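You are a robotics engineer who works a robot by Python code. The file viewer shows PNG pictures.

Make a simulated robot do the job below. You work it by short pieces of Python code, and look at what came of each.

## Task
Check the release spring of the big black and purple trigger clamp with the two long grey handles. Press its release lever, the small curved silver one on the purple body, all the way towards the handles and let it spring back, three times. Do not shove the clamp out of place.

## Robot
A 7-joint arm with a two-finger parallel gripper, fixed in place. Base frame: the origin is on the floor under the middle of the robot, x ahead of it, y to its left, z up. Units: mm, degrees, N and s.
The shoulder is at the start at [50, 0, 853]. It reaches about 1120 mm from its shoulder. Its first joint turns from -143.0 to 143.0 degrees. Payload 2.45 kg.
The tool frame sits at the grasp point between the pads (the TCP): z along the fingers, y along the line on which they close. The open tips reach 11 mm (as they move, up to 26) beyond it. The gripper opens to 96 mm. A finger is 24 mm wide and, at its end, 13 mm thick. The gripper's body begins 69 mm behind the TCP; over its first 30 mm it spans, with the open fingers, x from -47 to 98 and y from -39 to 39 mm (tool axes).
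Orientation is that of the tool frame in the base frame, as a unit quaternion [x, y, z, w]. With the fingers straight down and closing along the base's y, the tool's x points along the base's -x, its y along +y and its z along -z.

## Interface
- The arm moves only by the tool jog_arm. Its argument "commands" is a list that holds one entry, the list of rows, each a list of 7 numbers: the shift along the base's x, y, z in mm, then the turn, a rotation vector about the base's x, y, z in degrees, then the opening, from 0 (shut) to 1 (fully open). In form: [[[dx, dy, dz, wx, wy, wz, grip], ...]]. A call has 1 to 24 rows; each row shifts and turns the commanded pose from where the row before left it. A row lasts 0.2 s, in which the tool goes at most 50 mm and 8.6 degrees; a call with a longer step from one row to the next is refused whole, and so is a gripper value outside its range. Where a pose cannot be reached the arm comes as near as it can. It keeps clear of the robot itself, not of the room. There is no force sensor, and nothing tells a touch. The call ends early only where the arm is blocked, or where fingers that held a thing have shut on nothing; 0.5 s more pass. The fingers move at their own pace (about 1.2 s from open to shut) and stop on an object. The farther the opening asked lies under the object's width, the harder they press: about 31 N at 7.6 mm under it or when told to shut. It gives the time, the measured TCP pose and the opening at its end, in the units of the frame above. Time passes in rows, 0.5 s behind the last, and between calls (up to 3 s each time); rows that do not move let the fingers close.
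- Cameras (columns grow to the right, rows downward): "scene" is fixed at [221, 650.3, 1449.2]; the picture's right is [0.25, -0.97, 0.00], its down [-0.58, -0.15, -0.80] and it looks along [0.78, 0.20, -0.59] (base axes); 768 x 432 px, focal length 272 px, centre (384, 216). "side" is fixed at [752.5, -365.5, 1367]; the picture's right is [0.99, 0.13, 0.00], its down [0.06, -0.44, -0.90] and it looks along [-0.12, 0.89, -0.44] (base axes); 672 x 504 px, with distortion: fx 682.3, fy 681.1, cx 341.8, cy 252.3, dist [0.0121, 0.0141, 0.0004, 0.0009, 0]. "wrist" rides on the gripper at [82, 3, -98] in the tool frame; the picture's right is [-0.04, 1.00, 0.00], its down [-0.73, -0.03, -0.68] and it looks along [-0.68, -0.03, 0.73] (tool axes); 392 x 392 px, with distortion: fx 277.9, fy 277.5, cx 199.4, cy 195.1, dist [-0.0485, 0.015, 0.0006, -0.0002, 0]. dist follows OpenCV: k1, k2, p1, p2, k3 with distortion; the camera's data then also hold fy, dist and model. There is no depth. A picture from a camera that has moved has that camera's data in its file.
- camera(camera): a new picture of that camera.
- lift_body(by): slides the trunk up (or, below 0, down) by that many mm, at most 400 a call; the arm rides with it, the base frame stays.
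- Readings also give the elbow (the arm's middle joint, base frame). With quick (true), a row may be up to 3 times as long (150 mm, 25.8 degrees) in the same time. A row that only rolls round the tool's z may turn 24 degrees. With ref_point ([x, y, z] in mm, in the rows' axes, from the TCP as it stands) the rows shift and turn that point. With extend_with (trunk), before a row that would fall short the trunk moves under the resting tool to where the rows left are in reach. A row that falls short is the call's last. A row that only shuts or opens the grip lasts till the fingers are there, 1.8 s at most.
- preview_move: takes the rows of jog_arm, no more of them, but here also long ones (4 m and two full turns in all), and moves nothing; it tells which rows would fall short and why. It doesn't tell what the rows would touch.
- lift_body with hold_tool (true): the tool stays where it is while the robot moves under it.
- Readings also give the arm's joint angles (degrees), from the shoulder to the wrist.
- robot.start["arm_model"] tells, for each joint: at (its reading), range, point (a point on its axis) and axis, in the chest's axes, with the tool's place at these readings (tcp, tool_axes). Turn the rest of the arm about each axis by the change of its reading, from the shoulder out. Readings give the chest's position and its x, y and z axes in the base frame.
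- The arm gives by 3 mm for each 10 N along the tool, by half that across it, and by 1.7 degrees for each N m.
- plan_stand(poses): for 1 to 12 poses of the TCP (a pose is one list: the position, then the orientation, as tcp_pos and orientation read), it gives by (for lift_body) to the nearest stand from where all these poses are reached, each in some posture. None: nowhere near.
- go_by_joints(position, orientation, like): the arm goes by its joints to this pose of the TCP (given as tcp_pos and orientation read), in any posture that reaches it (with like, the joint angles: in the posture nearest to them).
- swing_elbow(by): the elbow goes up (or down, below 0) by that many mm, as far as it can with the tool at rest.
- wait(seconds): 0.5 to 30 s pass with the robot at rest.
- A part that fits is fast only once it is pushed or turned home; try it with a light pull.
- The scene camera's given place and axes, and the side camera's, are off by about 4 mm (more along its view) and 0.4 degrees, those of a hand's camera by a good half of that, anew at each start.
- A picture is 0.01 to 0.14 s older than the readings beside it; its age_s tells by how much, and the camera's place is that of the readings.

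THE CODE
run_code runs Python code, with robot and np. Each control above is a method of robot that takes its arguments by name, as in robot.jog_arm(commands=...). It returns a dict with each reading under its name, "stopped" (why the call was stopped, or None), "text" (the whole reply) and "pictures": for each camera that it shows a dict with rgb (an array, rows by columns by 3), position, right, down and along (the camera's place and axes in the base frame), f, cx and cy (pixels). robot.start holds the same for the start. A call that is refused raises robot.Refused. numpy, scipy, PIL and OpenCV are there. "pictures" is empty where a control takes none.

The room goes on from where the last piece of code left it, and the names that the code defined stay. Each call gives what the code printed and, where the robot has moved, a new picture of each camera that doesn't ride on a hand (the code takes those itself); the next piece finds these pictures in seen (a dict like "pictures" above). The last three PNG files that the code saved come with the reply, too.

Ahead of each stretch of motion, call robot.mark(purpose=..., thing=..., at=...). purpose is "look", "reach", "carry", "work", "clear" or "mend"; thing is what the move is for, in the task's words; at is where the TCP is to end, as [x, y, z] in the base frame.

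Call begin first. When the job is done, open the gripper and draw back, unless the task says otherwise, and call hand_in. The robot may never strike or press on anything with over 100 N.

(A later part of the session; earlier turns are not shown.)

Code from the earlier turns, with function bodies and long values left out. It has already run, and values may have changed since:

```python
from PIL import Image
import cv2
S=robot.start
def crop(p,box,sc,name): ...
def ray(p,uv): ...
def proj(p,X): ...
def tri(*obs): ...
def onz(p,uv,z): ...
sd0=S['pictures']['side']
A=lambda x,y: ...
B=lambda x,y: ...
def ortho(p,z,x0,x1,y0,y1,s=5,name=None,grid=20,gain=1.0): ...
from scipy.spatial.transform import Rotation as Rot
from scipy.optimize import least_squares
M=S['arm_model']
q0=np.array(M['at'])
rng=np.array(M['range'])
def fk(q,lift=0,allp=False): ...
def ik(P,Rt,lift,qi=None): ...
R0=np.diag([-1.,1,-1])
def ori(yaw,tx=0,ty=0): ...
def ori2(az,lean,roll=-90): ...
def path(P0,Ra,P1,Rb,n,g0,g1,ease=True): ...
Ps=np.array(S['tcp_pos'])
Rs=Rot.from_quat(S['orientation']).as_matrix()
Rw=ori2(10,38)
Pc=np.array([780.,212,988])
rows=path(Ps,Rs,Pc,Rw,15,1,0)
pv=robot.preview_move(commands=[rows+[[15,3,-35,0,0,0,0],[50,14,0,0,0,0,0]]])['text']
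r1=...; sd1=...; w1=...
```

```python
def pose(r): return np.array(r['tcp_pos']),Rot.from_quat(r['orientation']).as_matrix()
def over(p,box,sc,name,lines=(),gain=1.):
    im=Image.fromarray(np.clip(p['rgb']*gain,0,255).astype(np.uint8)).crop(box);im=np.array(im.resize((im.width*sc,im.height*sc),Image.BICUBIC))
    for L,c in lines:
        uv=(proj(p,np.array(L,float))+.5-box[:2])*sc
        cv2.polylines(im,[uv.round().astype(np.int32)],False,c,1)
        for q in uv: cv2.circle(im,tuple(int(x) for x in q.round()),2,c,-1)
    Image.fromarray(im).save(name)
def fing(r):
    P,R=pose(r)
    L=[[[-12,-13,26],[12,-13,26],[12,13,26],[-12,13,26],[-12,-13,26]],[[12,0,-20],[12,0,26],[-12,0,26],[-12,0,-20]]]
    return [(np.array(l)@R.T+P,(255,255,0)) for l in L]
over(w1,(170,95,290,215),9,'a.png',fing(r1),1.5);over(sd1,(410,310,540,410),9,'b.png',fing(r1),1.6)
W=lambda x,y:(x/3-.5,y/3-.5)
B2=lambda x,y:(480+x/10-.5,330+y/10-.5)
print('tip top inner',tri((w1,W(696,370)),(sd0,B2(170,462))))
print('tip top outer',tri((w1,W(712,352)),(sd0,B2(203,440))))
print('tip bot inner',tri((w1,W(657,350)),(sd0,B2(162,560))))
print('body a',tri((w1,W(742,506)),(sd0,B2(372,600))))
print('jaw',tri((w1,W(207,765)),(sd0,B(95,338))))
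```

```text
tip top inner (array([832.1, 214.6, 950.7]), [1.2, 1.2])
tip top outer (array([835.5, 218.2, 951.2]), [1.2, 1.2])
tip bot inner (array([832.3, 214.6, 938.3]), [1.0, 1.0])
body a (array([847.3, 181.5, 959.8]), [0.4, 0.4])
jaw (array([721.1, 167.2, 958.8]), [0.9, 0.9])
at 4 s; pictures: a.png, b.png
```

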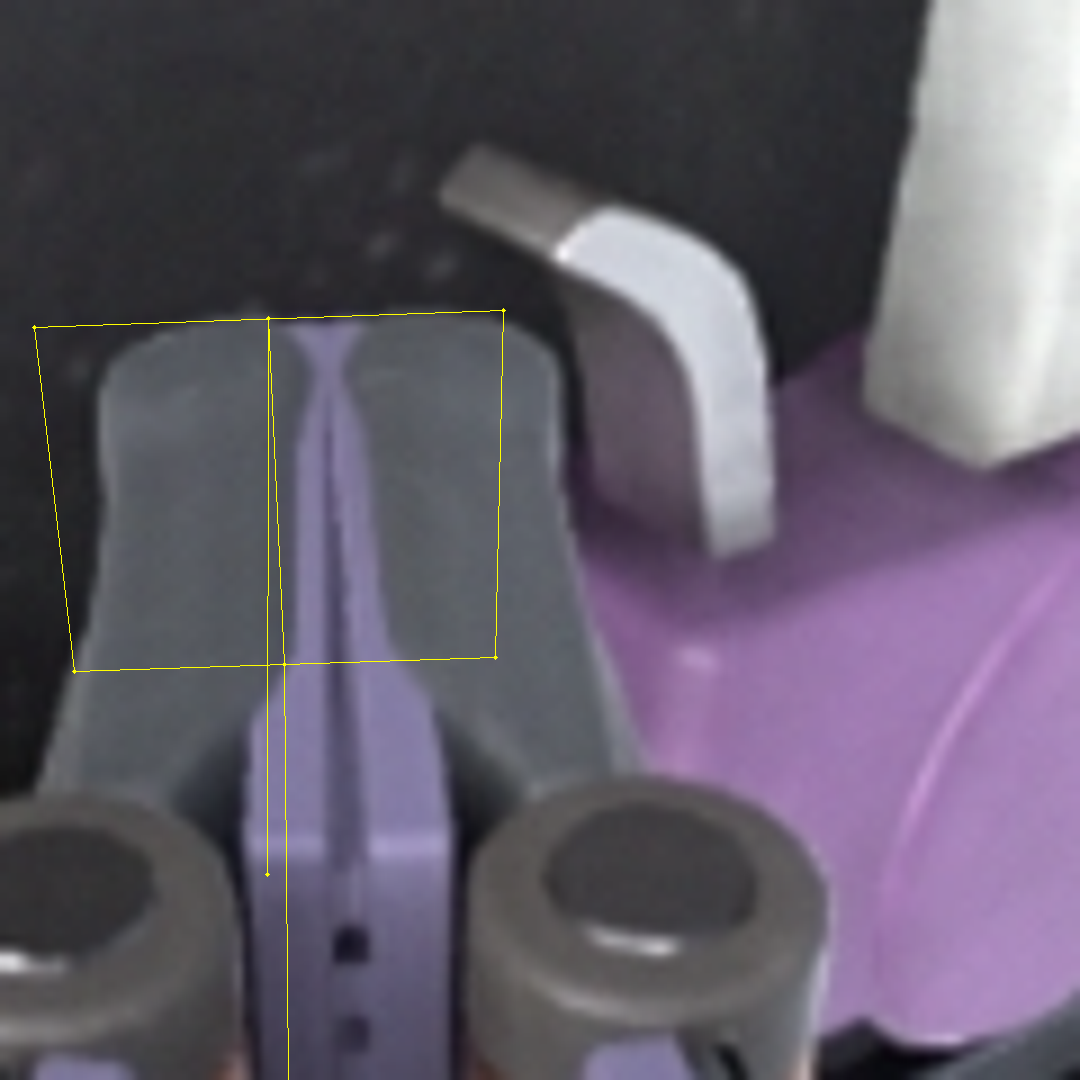

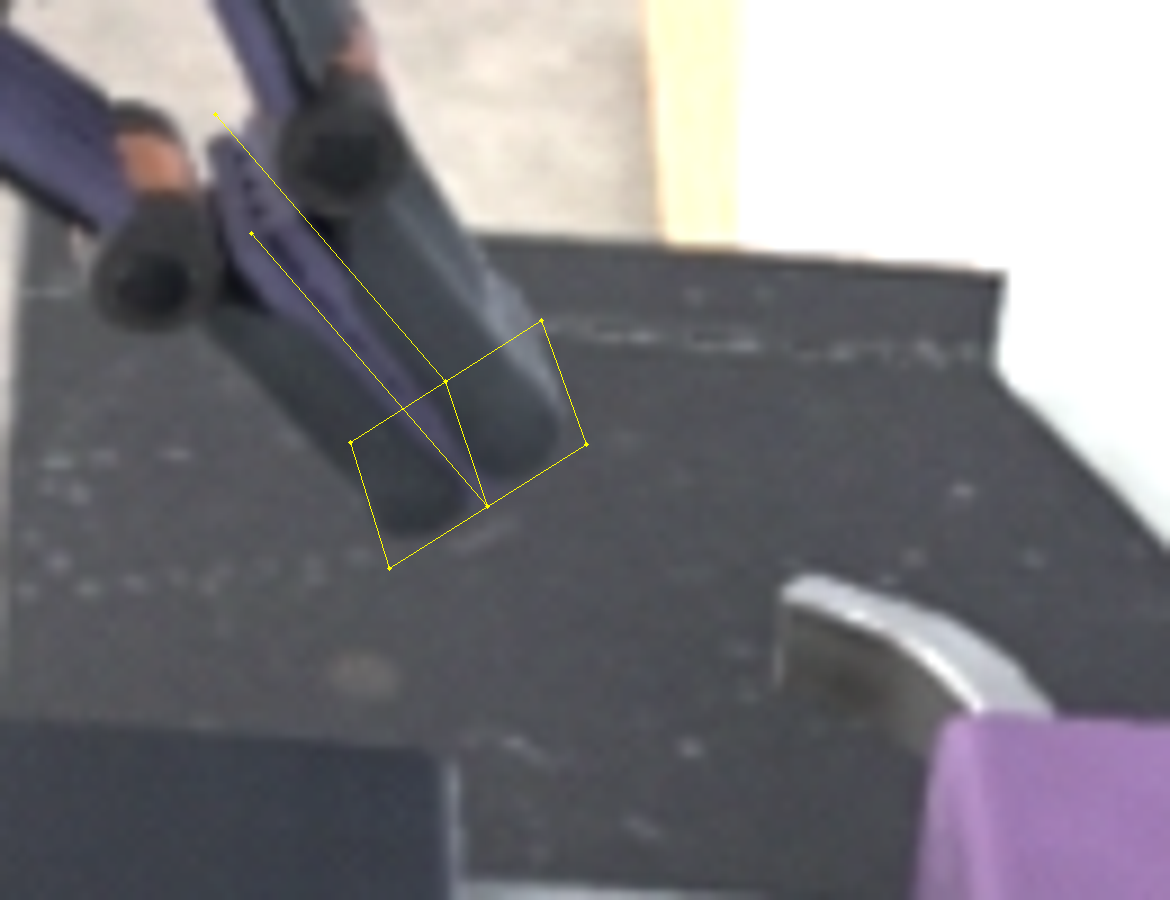

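```python
def cw(p):
    p=dict(p);p['position']=p['position']-2.7*p['right'];p['cx']=p['cx']+1.1;return p
def cs(p):
    p=dict(p);p['cx']=p['cx']-1.2;return p
w1c=cw(w1);sd0c=cs(sd0)
W2=lambda x,y:(170+x/9-.5,95+y/9-.5)
print('tip top inner',tri((w1c,W2(553,255)),(sd0c,B2(168,462))))
print('tip top outer',tri((w1c,W2(606,205)),(sd0c,B2(203,440))))
print('tip bot inner',tri((w1c,W2(435,195)),(sd0c,B2(162,560))))
print('body a',tri((w1c,W2(697,657)),(sd0c,B2(372,600))))
for z in (949,):
  print([onz(w1c,W2(*uv),z).tolist() for uv in [(553,255),(630,300),(680,360),(700,470),(712,558),(772,535),(768,380),(745,280),(690,235),(606,205)]])
ortho(w1c,949,790,950,150,290,7,'a.png',10,1.2)
```

```text
tip top inner (array([831.5, 214.6, 949. ]), [1.0, 1.0])
tip top outer (array([835.2, 217.9, 949.7]), [0.9, 0.9])
tip bot inner (array([831.8, 214.6, 936.5]), [1.4, 1.4])
body a (array([847.1, 181.6, 958. ]), [1.7, 1.7])
[[830.2, 214.6, 949.0], [839.1, 209.5, 949.0], [846.1, 203.3, 949.0], [851.3, 192.7, 949.0], [855.2, 183.6, 949.0], [862.6, 183.9, 949.0], [857.3, 199.3, 949.0], [851.8, 208.8, 949.0], [844.4, 213.7, 949.0], [834.7, 217.6, 949.0]]
at 4 s; pictures: a.png
```

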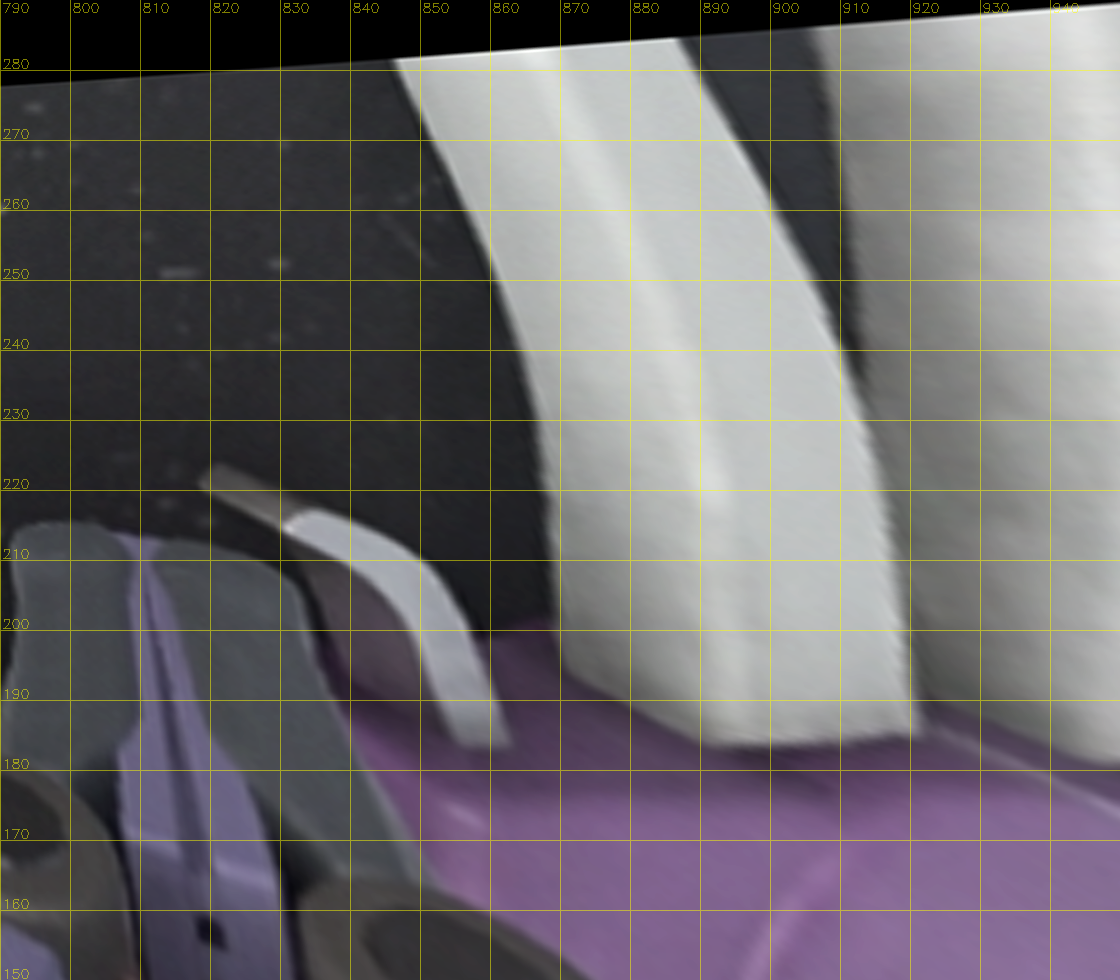

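```python
def go(pts):
    global Pc
    rows=[];p=Pc.copy()
    for q in pts:
        q=np.array(q,float);rows.append(list(map(float,np.r_[q-p,0,0,0,0])));p=q
    r=robot.jog_arm(commands=[rows]);Pc=p
    print('cmd',Pc.round(1),'meas',r['tcp_pos'],r['orientation'],r['stopped'],r['time_s']);return r
def snap():
    return cw(robot.camera(camera='wrist')['pictures']['wrist']),cs(robot.camera(camera='side')['pictures']['side'])
T=np.array([800.,210,955.5])
robot.mark(purpose='reach',thing='release lever of the trigger clamp',at=T.tolist())
r2=go([Pc+(T-Pc)*s for s in (.3,.62,.87,1)])
w2,sd2=snap()
over(w2,(160,95,310,245),7,'a.png',fing(r2),1.4);over(sd2,(430,330,560,430),9,'b.png',fing(r2),1.6)
```

```text
cmd [800.  210.  955.5] meas [799.3, 209.1, 954.0] [0.609, 0.723, 0.25, 0.209] None 4.9
at 5 s; pictures: scene, side, a.png, b.png
```

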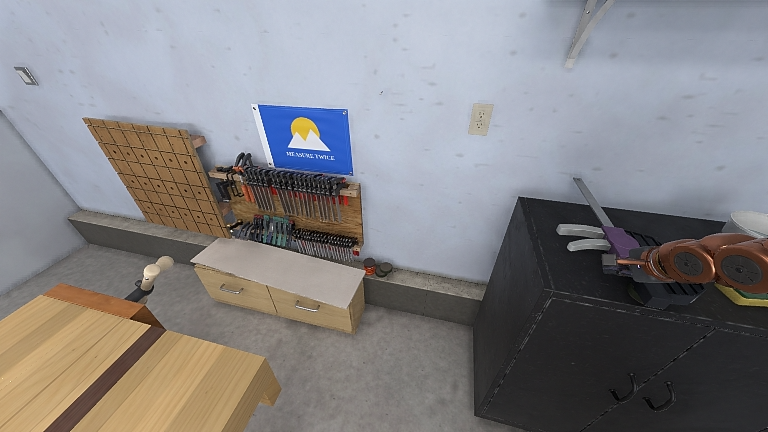

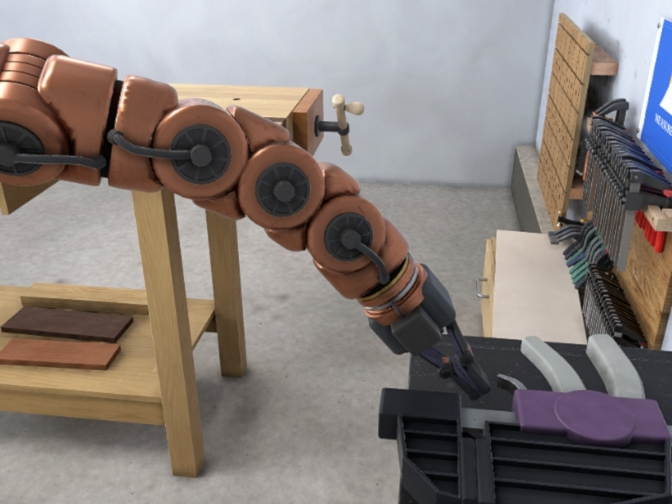

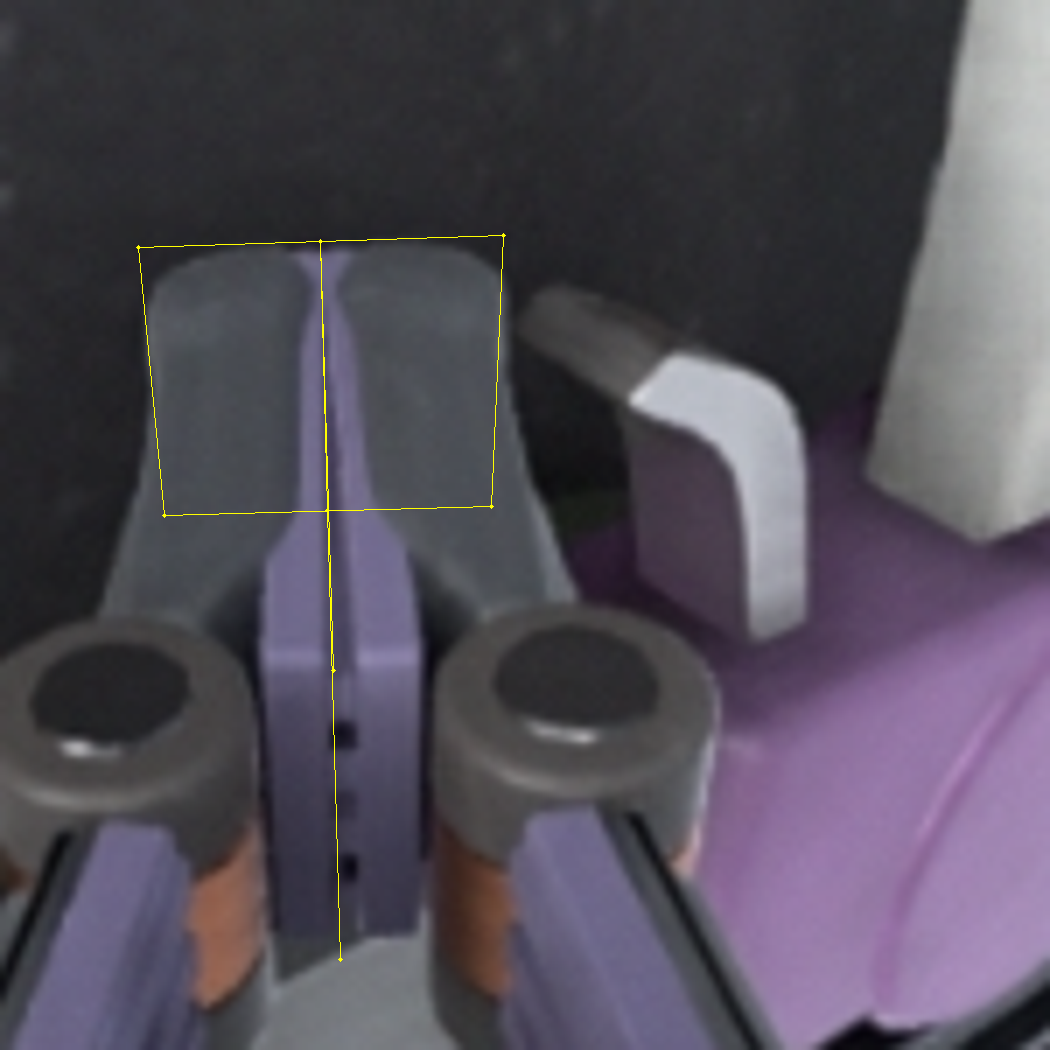

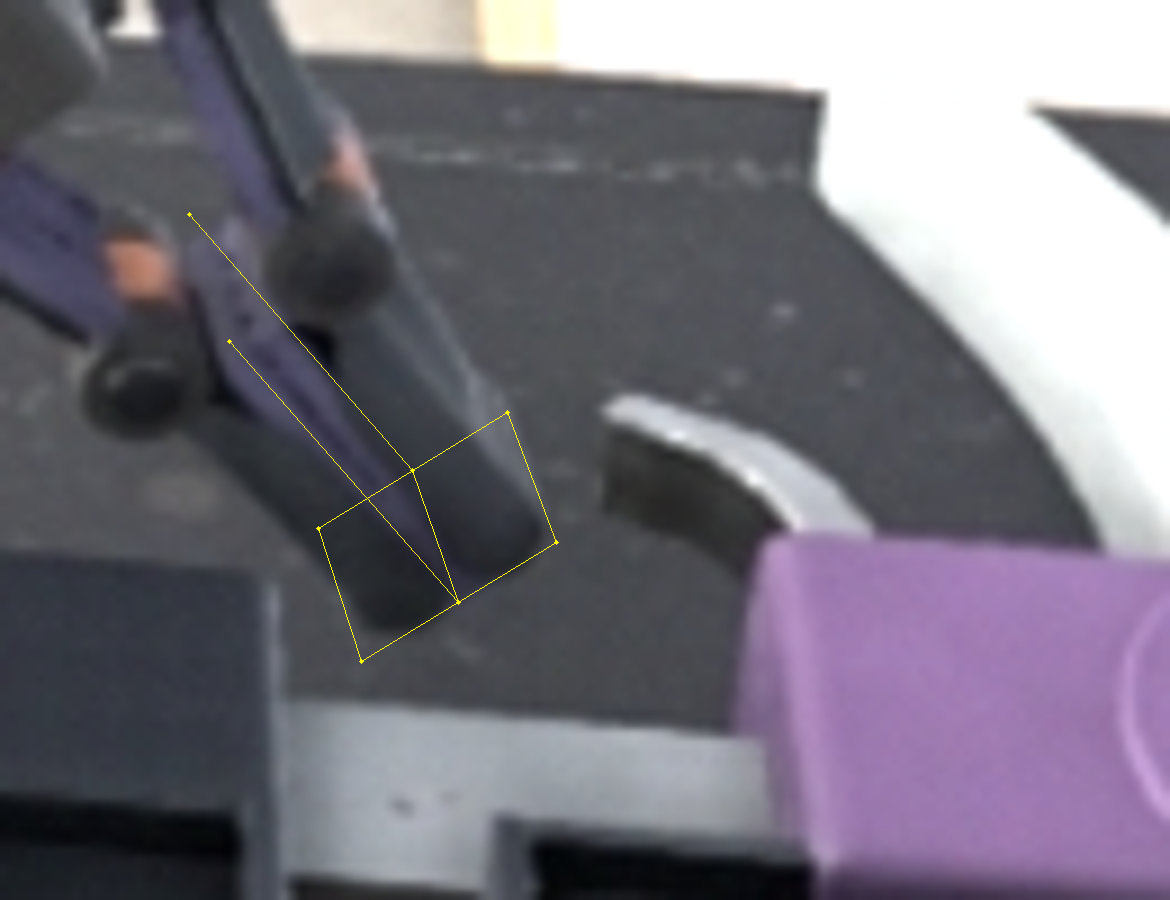

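```python
W3=lambda x,y:(160+x/7-.5,95+y/7-.5)
print('top',tri((w2,W3(628,400)),(sd0c,B2(168,462))),tri((w2,W3(628,400)),(w1c,W2(553,255))))
print('bot',tri((w2,W3(512,325)),(sd0c,B2(162,560))))
def avg(cam,n=5):
    ps=[robot.camera(camera=cam)['pictures'][cam] for _ in range(n)]
    p=dict(ps[-1]);p['rgb']=np.mean([q['rgb'] for q in ps],0).astype(np.float32)
    return cw(p) if cam=='wrist' else cs(p) if cam=='side' else p
wr,sr,scr=avg('wrist'),avg('side'),avg('scene')
def shift(a,b,box):
    x0,y0,x1,y1=box
    ga=cv2.GaussianBlur(a['rgb'].mean(2).astype(np.float32),(0,0),1);gb=cv2.GaussianBlur(b['rgb'].mean(2).astype(np.float32),(0,0),1)
    Wm=np.array([[1,0,x0],[0,1,y0]],np.float32)
    try:
        cc,Wm=cv2.findTransformECC(ga[y0:y1,x0:x1].copy(),gb,Wm,cv2.MOTION_TRANSLATION,(3,100,1e-6),None,1)
    except Exception as e: return None
    return round(float(Wm[0,2]-x0),2),round(float(Wm[1,2]-y0),2)
def clampshift(s):
    return {k:shift(sr,s,b) for k,b in dict(jaw=(372,410,396,445),ribs=(410,430,520,490),body=(545,395,660,455),h2=(590,355,650,395),h1=(545,355,588,390)).items()}
def levmask(p):
    im=ortho(p,949,815,890,175,240,8,None,0).astype(float)
    g=im.mean(2);m=((g>115)&(np.abs(im[...,0]-im[...,1])<14)).astype(np.uint8)
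    n,lab,st,ce=cv2.connectedComponentsWithStats(m)
    out=[]
    for i in range(1,n):
        if st[i,4]>3000:
            yy,xx=np.nonzero(lab==i);P=np.c_[815+xx/8,240-yy/8]
            c=P.mean(0);v=np.linalg.svd(P-c,full_matrices=False)[2][0]
            out.append(dict(c=c.round(1),ang=round(float(np.degrees(np.arctan2(v[1],v[0]))%180),1),tip=P[P[:,0].argmin()].round(1),area=st[i,4]/64))
    return out
print(levmask(wr));print(clampshift(sd0c))
ortho(wr,949,800,910,165,255,9,'a.png',10,1.2)
```

```text
top (array([831.7, 214.1, 949.7]), [0.6, 0.6]) (array([825.3, 217.4, 953.8]), [0.2, 0.2])
bot (array([832.2, 214.6, 936.9]), [0.9, 0.9])
[{'c': array([879.9, 224.2]), 'ang': 112.3, 'tip': array([862.8, 240. ]), 'area': np.float64(714.015625)}, {'c': array([849.9, 202.6]), 'ang': 131.6, 'tip': array([832., 214.]), 'area': np.float64(249.65625)}]
{'jaw': (0.03, 0.13), 'ribs': (-0.28, -0.17), 'body': (-0.18, -0.03), 'h2': (-0.05, -0.18), 'h1': (-0.01, 0.16)}
at 5 s; pictures: a.png
```

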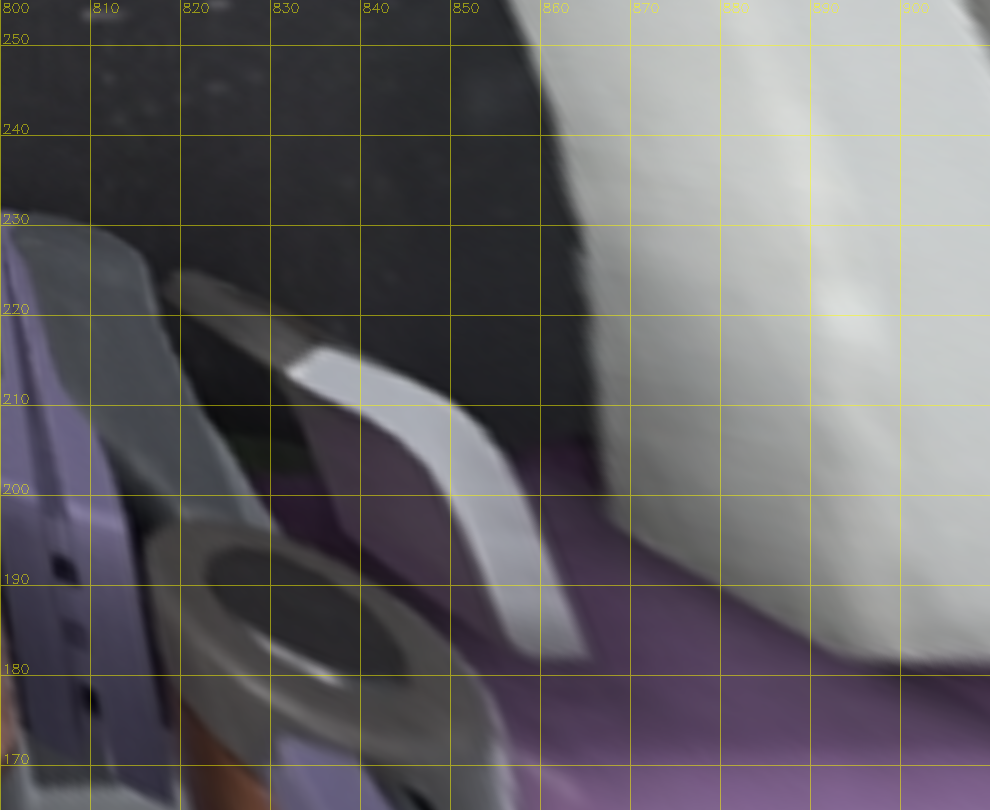

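```python
log=[]
def check(r,pics=True):
    w,s=avg('wrist',3),avg('side',3);log.append((r,w,s,Pc.copy()))
    print([m for m in levmask(w) if m['c'][0]<872]);print(clampshift(s))
    if pics:
        ortho(w,949,800,910,165,255,9,'a.png',10,1.2);over(w,(160,95,310,245),6,'b.png',(),1.4);over(s,(430,330,590,440),7,'c.png',(),1.3)
robot.mark(purpose='work',thing='release lever of the trigger clamp',at=[815,215.5,956.5])
r=go([[804,210.5,956.5],[808,211,956.5],[810.5,212.8,956.5],[813,214.4,956.5],[815,215.5,956.5]])
check(r)
```

```text
cmd [815.  215.5 956.5] meas [813.6, 214.0, 956.0] [0.609, 0.723, 0.249, 0.209] None 6.3
[{'c': array([851.9, 207.1]), 'ang': 128.3, 'tip': array([836.2, 218.5]), 'area': np.float64(212.03125)}]
{'jaw': (0.16, -0.53), 'ribs': (-0.11, -0.55), 'body': (0.11, -0.11), 'h2': (0.28, 0.11), 'h1': (0.3, 0.01)}
at 6 s; pictures: scene, side, a.png, b.png, c.png
```

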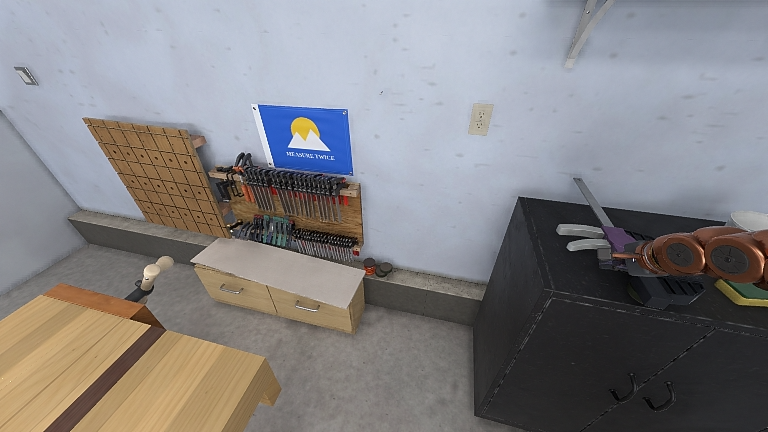

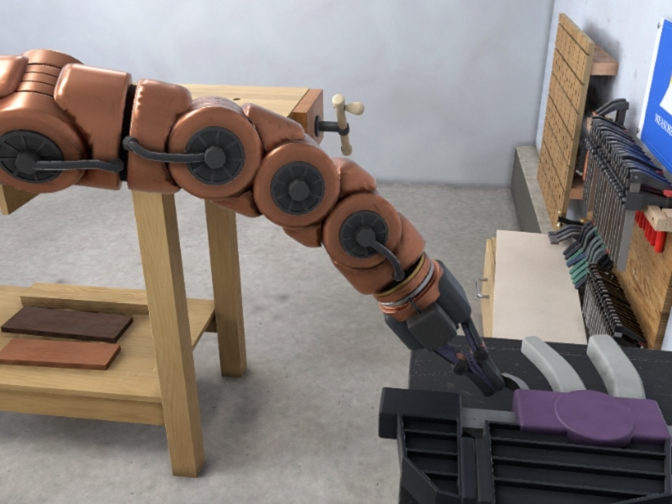

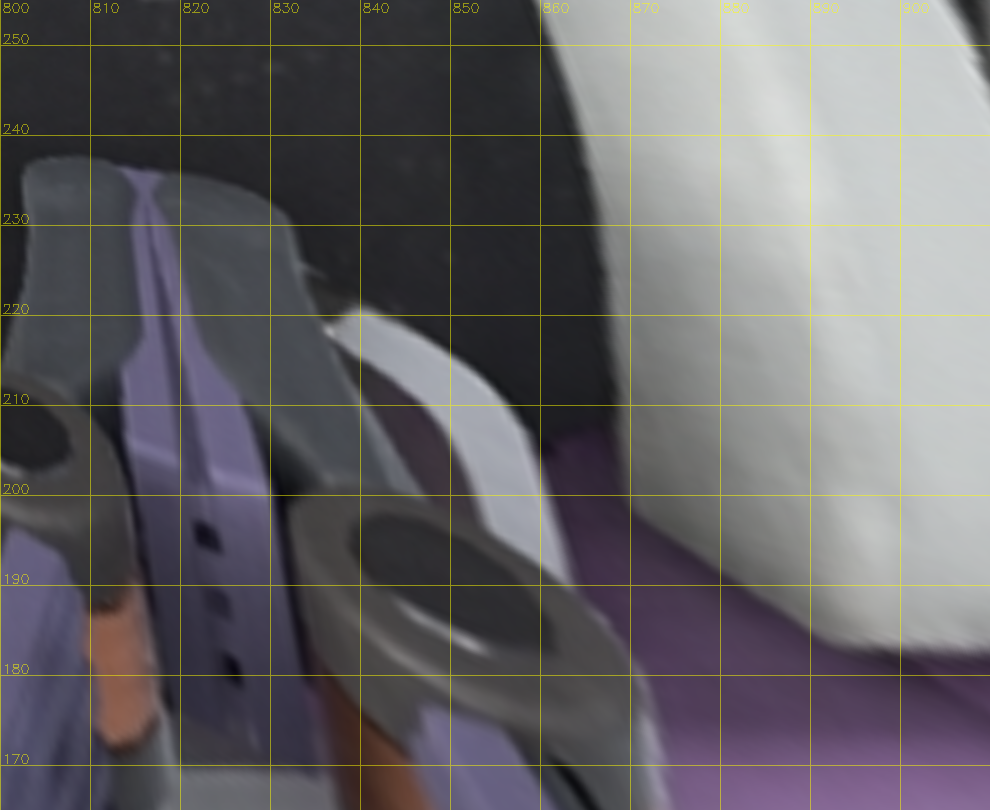

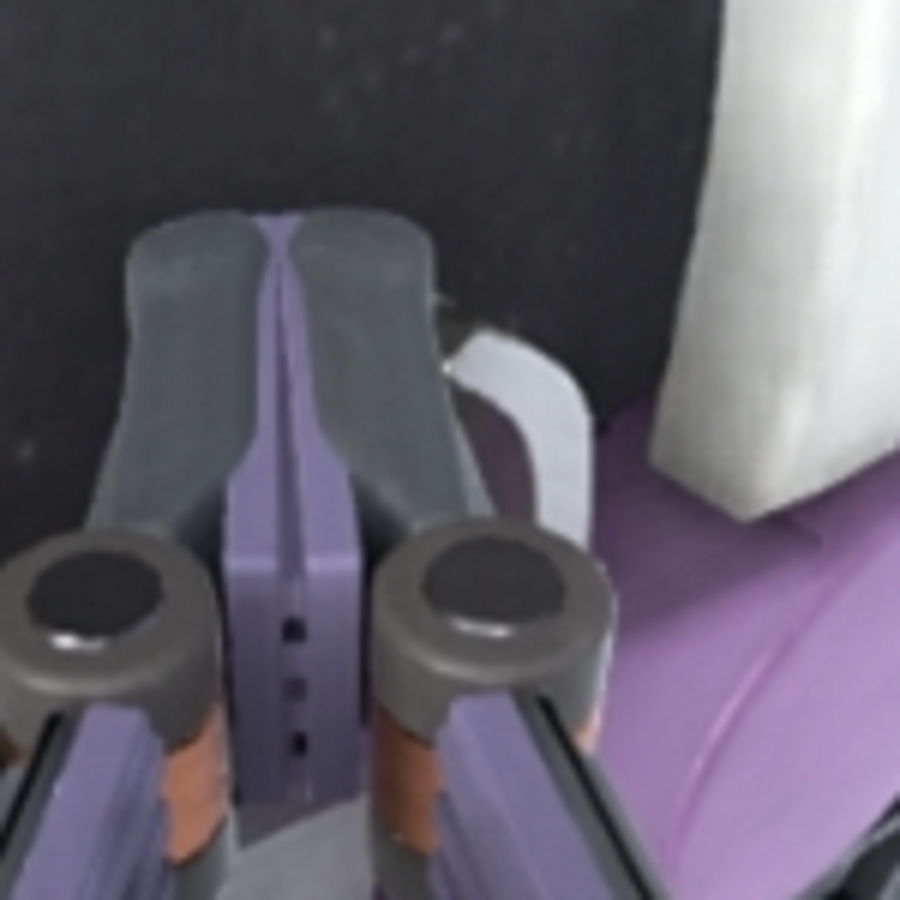

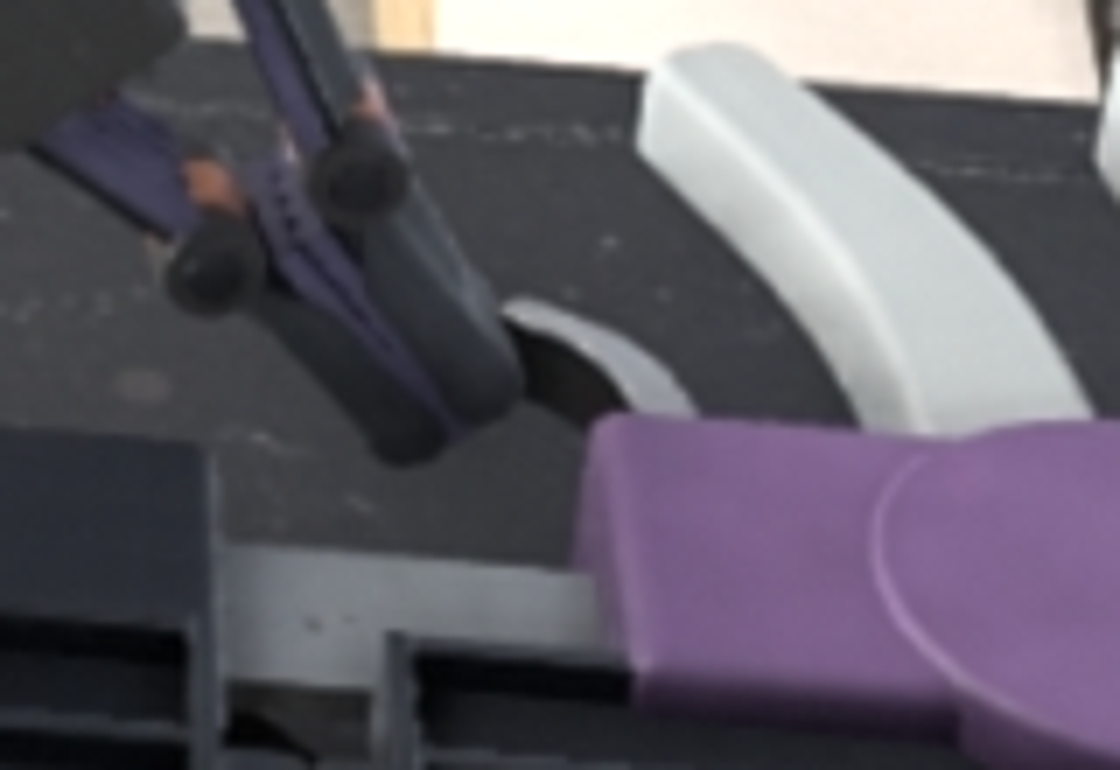

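```python
robot.mark(purpose='work',thing='release lever of the trigger clamp',at=[819.5,217.5,956.2])
r=go([[817.2,216.6,956.4],[819.5,217.5,956.2]])
check(r)
```

```text
cmd [819.5 217.5 956.2] meas [818.0, 216.1, 955.9] [0.609, 0.723, 0.249, 0.209] None 7.2
[{'c': array([855.7, 209.4]), 'ang': 125.7, 'tip': array([844.9, 218.4]), 'area': np.float64(162.734375)}]
{'jaw': (0.17, -0.83), 'ribs': (-0.13, -0.65), 'body': (0.19, -0.22), 'h2': (0.43, -0.16), 'h1': (0.58, -0.1)}
at 7 s; pictures: scene, side, a.png, b.png, c.png
```

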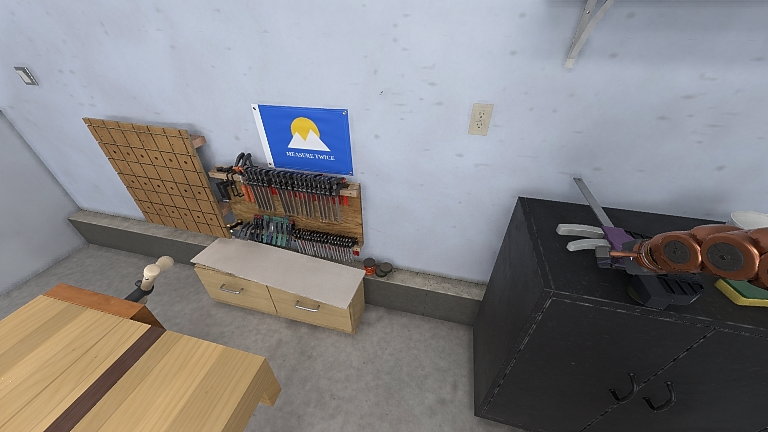

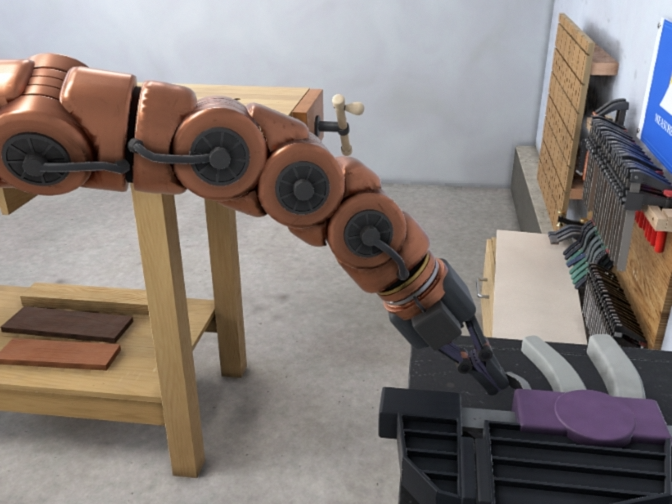

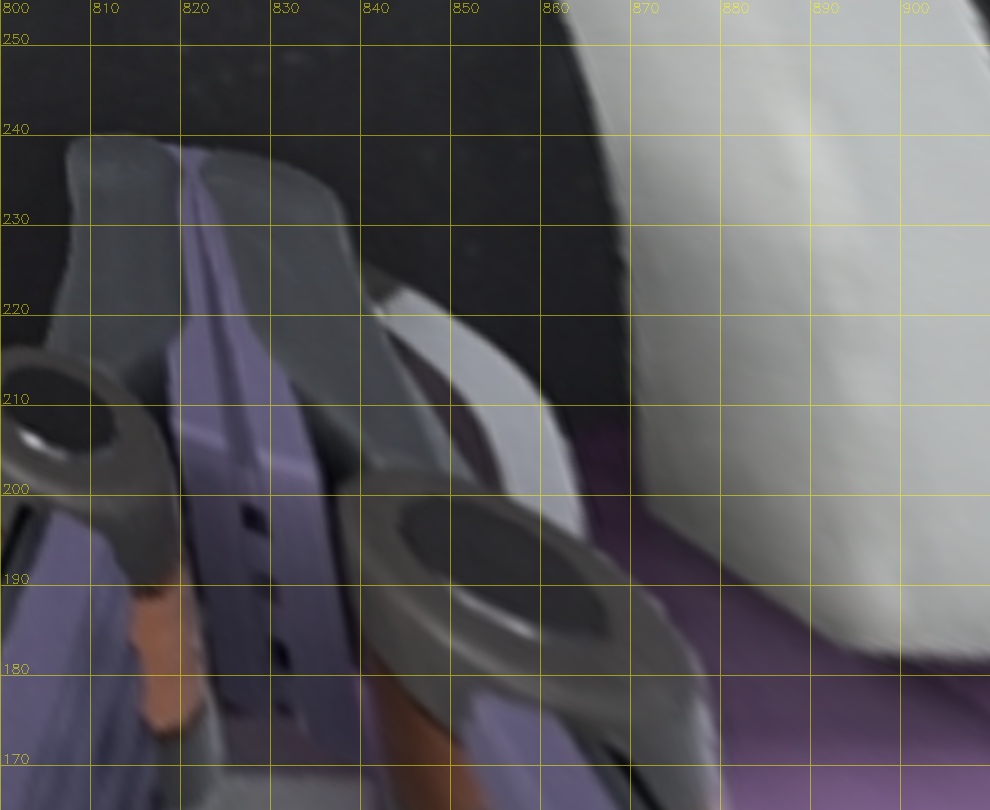

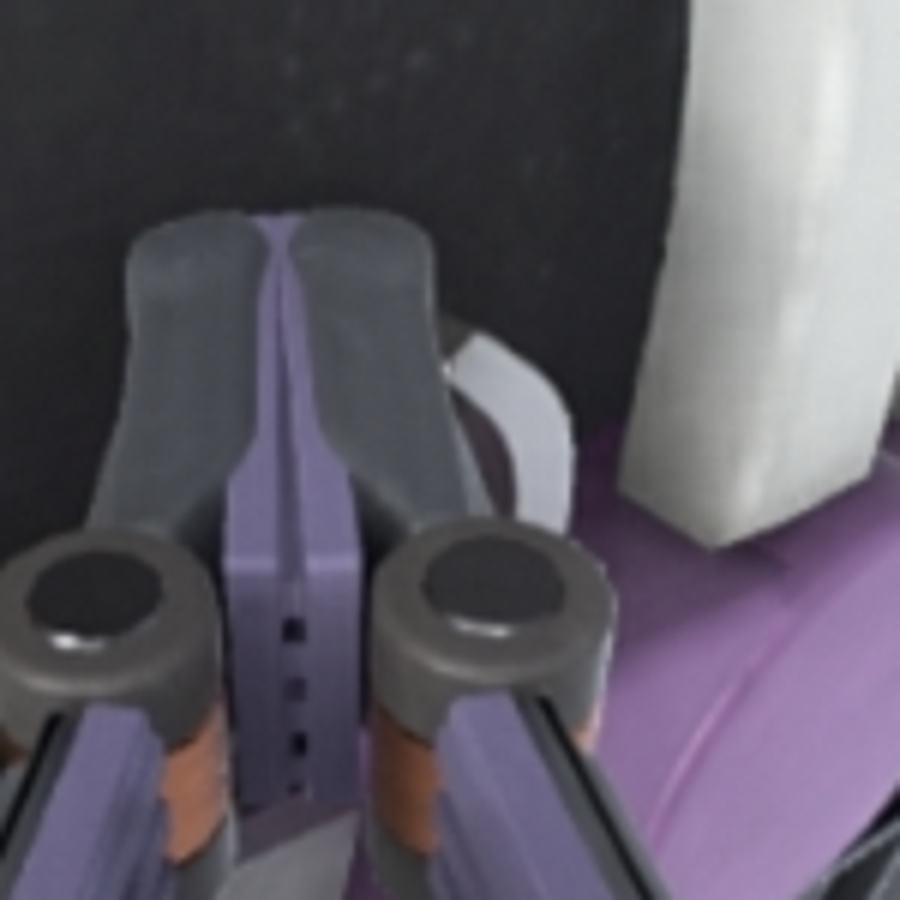

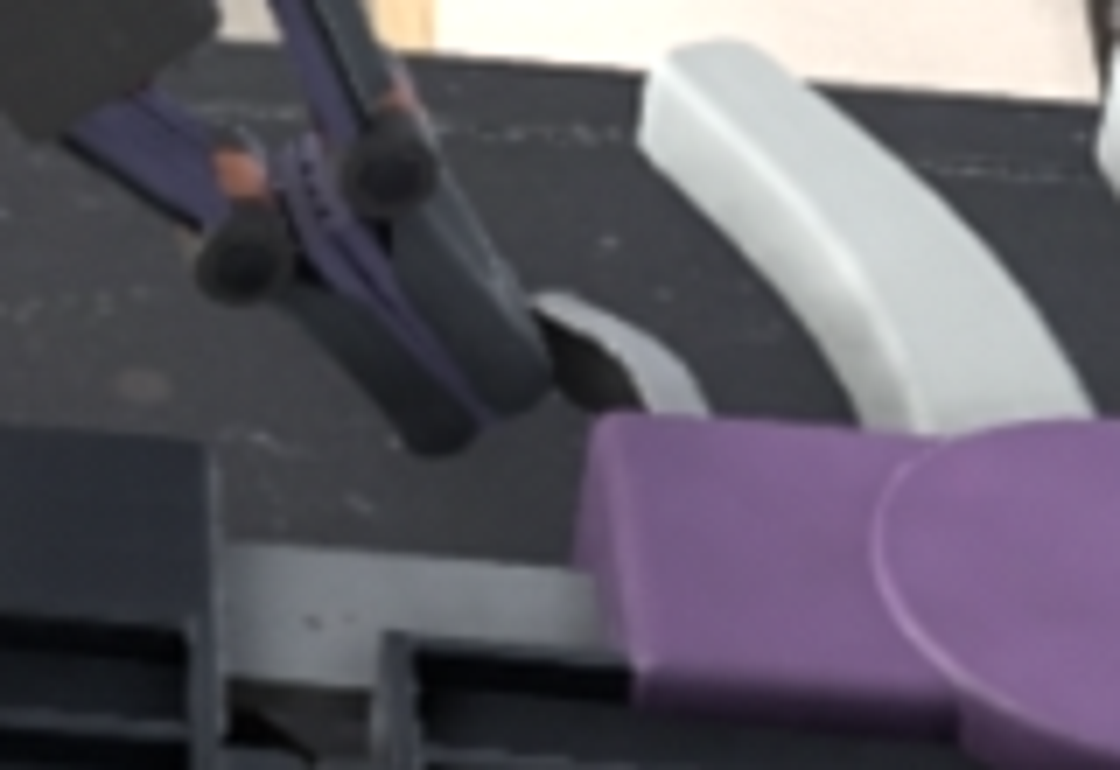

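```python
robot.mark(purpose='work',thing='release lever of the trigger clamp',at=[823.5,218.5,956.0])
r=go([[821.5,218.1,956.1],[823.5,218.5,956.0]])
check(r)
```

```text
cmd [823.5 218.5 956. ] meas [820.9, 216.9, 956.5] [0.611, 0.723, 0.247, 0.207] None 7.9
[{'c': array([855.9, 211. ]), 'ang': 127.1, 'tip': array([844.1, 221.2]), 'area': np.float64(166.890625)}]
{'jaw': (0.2, -1.42), 'ribs': (0.1, -1.22), 'body': (0.6, -0.54), 'h2': (0.86, -0.35), 'h1': (0.89, -0.53)}
at 8 s; pictures: scene, side, a.png, b.png, c.png
```

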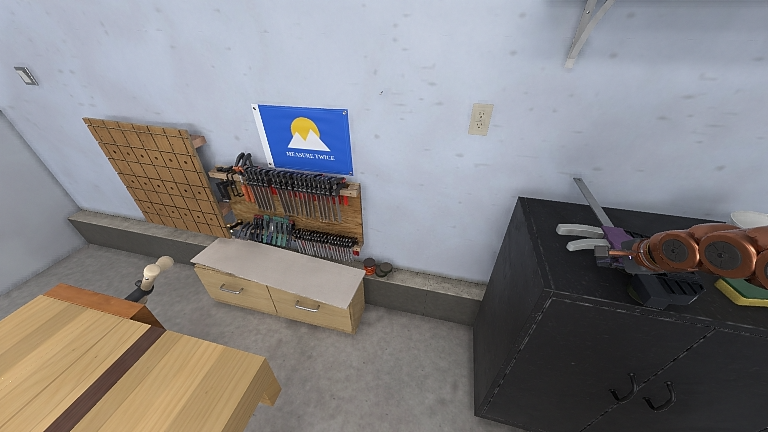

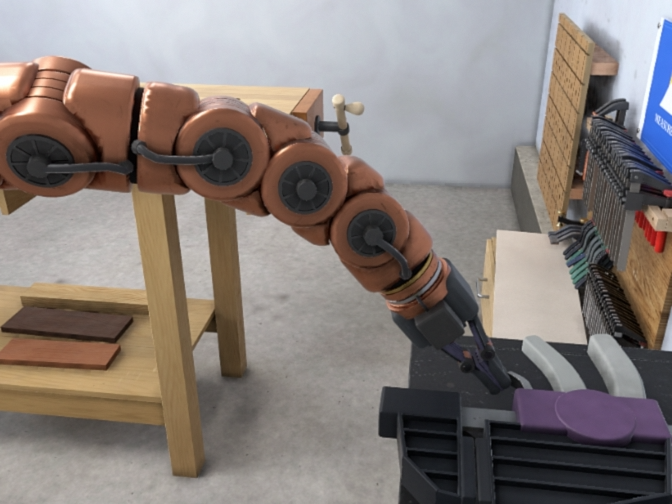

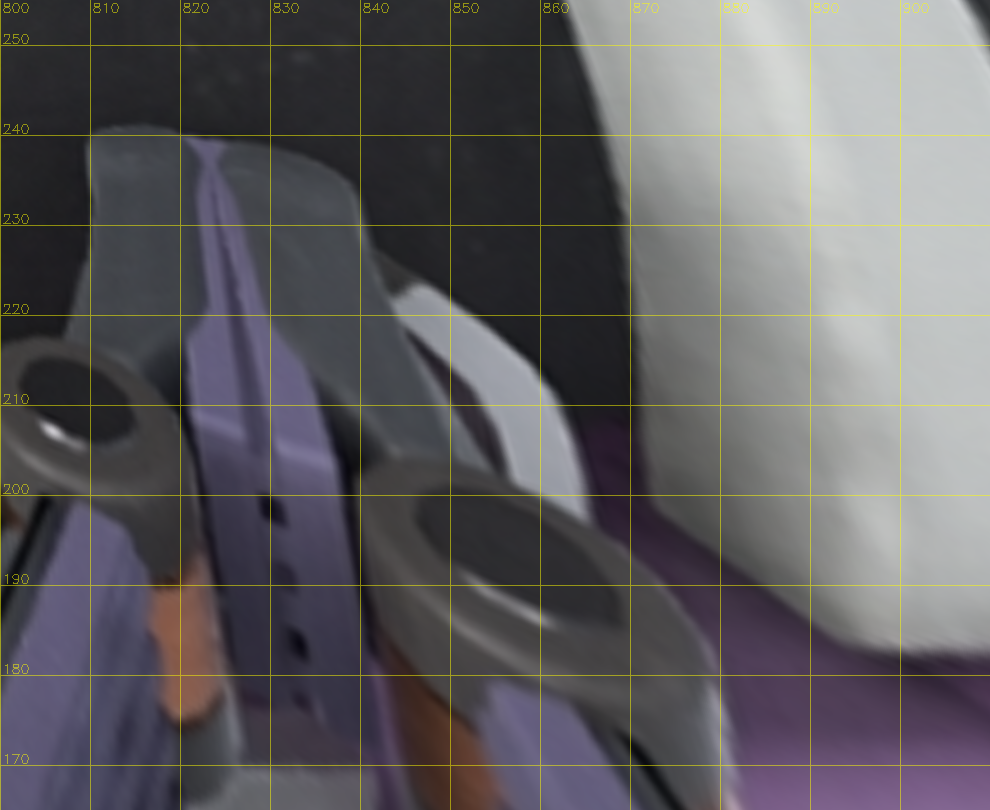

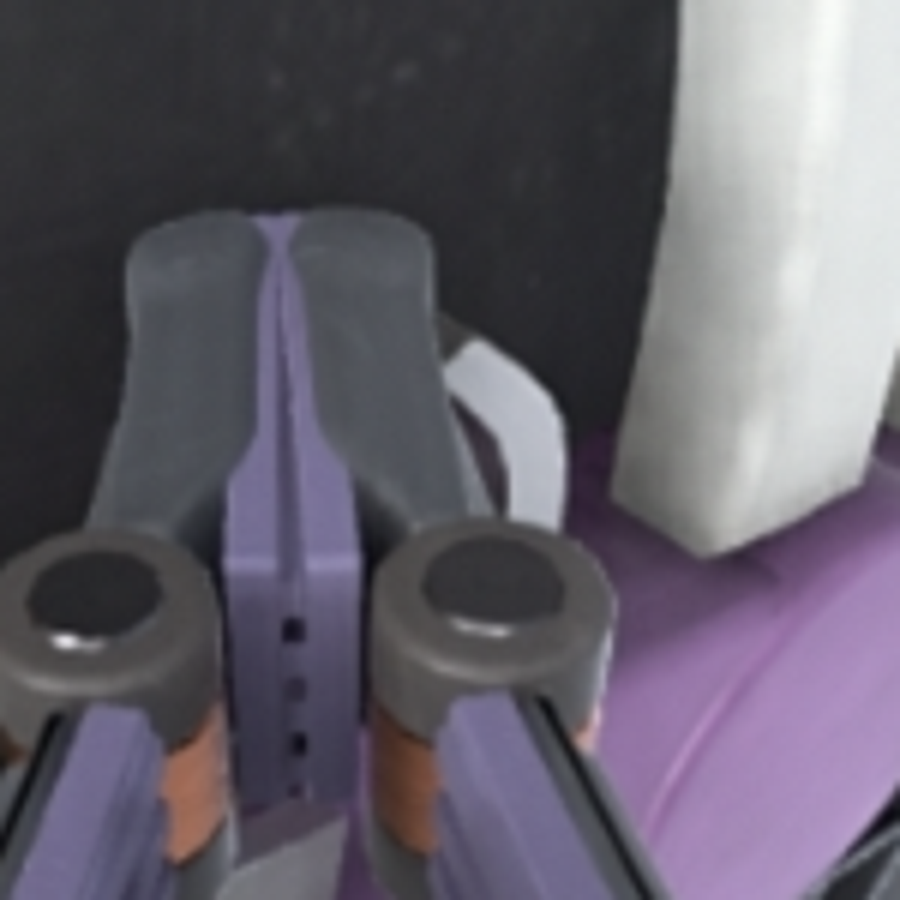

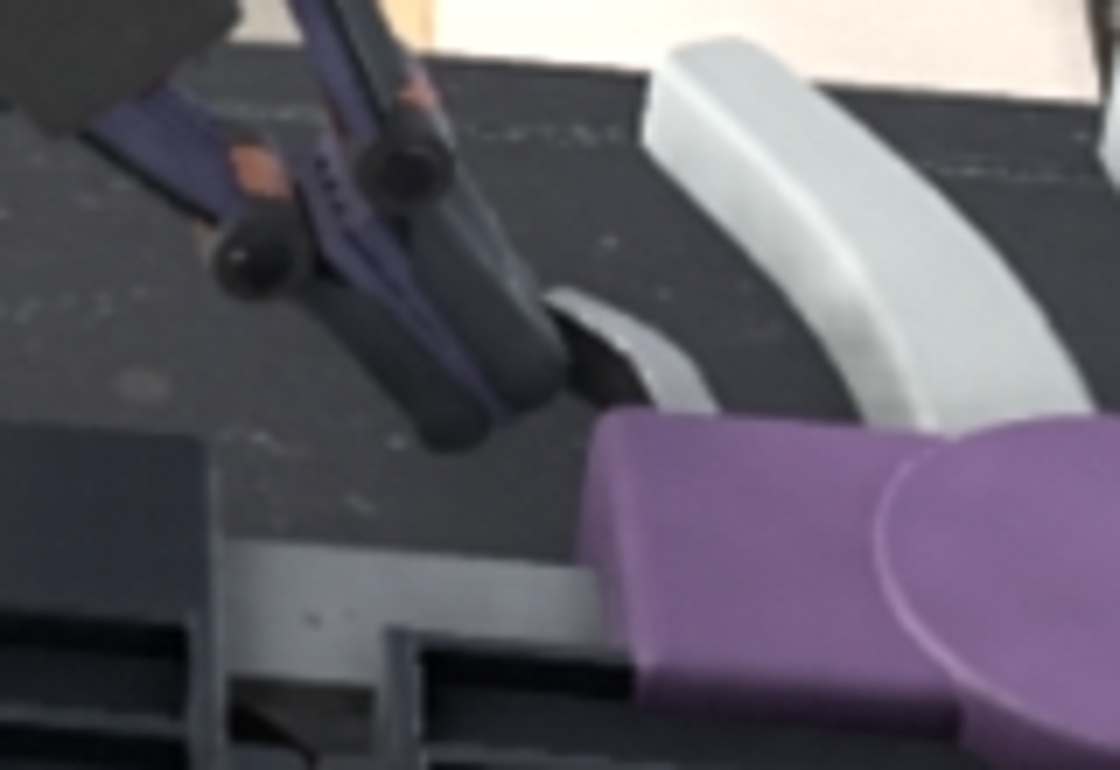

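```python
from scipy.ndimage import map_coordinates, gaussian_filter
from scipy.spatial import cKDTree
def contour(p,seed):
    im=ortho(p,949.3,815,890,175,240,10,None,0).astype(float);g=im[...,1]
    sx,sy=int((seed[0]-815)*10),int((240-seed[1])*10)
    hi=g[sy-5:sy+5,sx-5:sx+5].mean();m=(g>hi*.66).astype(np.uint8)
    m=cv2.morphologyEx(m,cv2.MORPH_OPEN,cv2.getStructuringElement(cv2.MORPH_ELLIPSE,(13,13)))
    n,lab=cv2.connectedComponents(m);c=max(cv2.findContours((lab==lab[sy,sx]).astype(np.uint8),0,1)[0],key=len)[:,0]
    return np.c_[815+c[:,0]/10,240-c[:,1]/10]
C0=contour(wr,(848,207));C0=C0[C0[:,1]>199]
def levang(p,seed,a0):
    C=contour(p,seed);t=cKDTree(C);pv=np.array([861,178.])
    def tf(x):
        a=-np.radians(x[0]);R=np.array([[np.cos(a),-np.sin(a)],[np.sin(a),np.cos(a)]]);return (C0-pv)@R.T+pv+x[1:]
    from scipy.optimize import minimize
    o=min((minimize(lambda x:np.mean(np.minimum(t.query(tf(x))[0],1.5)**2),[a0+d,.1,.1],method='Powell') for d in(-2,0,2)),key=lambda o:o.fun)
    return o.x.round(2),round(o.fun**.5,2)
for (r_,w_,s_,P_),seed,a0 in zip(log,[(851,210),(855,212),(855.5,212)],[7,13,15]):
    print(P_,np.array(r_['tcp_pos'])-P_,Rot.from_matrix(pose(r_)[1]@Rw.T).as_rotvec(degrees=True).round(2),levang(w_,seed,a0))
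```

```text
[815.  215.5 956.5] [-1.4 -1.5 -0.5] [ 0.05  0.05 -0.2 ] (array([ 8.02, -0.72,  1.  ]), np.float64(0.11))
[819.5 217.5 956.2] [-1.5 -1.4 -0.3] [ 0.05  0.05 -0.2 ] (array([13.73,  0.55,  0.88]), np.float64(0.12))
[823.5 218.5 956. ] [-2.6 -1.6  0.5] [ 0.07  0.42 -0.35] (array([15.82,  0.55,  1.01]), np.float64(0.13))
at 8 s; pictures: none, as the robot has not moved
```

```python
robot.mark(purpose='work',thing='release lever of the trigger clamp',at=[825,218.5,955.8])
r=go([[825,218.5,955.8]])
check(r,False)
r_,w_,s_,P_=log[-1]
print(np.array(r_['tcp_pos'])-P_,Rot.from_matrix(pose(r_)[1]@Rw.T).as_rotvec(degrees=True).round(2),levang(w_,(856,212),16))
over(w_,(160,95,310,245),6,'b.png',(),1.4)
```

```text
cmd [825.  218.5 955.8] meas [821.4, 218.5, 957.5] [0.609, 0.724, 0.248, 0.207] None 8.3
[{'c': array([855.6, 212.3]), 'ang': 126.9, 'tip': array([844.2, 222.2]), 'area': np.float64(155.6875)}]
{'jaw': (0.24, -2.1), 'ribs': (0.41, -1.76), 'body': (1.27, -0.91), 'h2': (1.53, -0.64), 'h1': (1.61, -0.82)}
[-3.6  0.   1.7] [ 0.08  0.31 -0.09] (array([16.66, -0.09,  1.89]), np.float64(0.15))
at 8 s; pictures: scene, side, b.png
```

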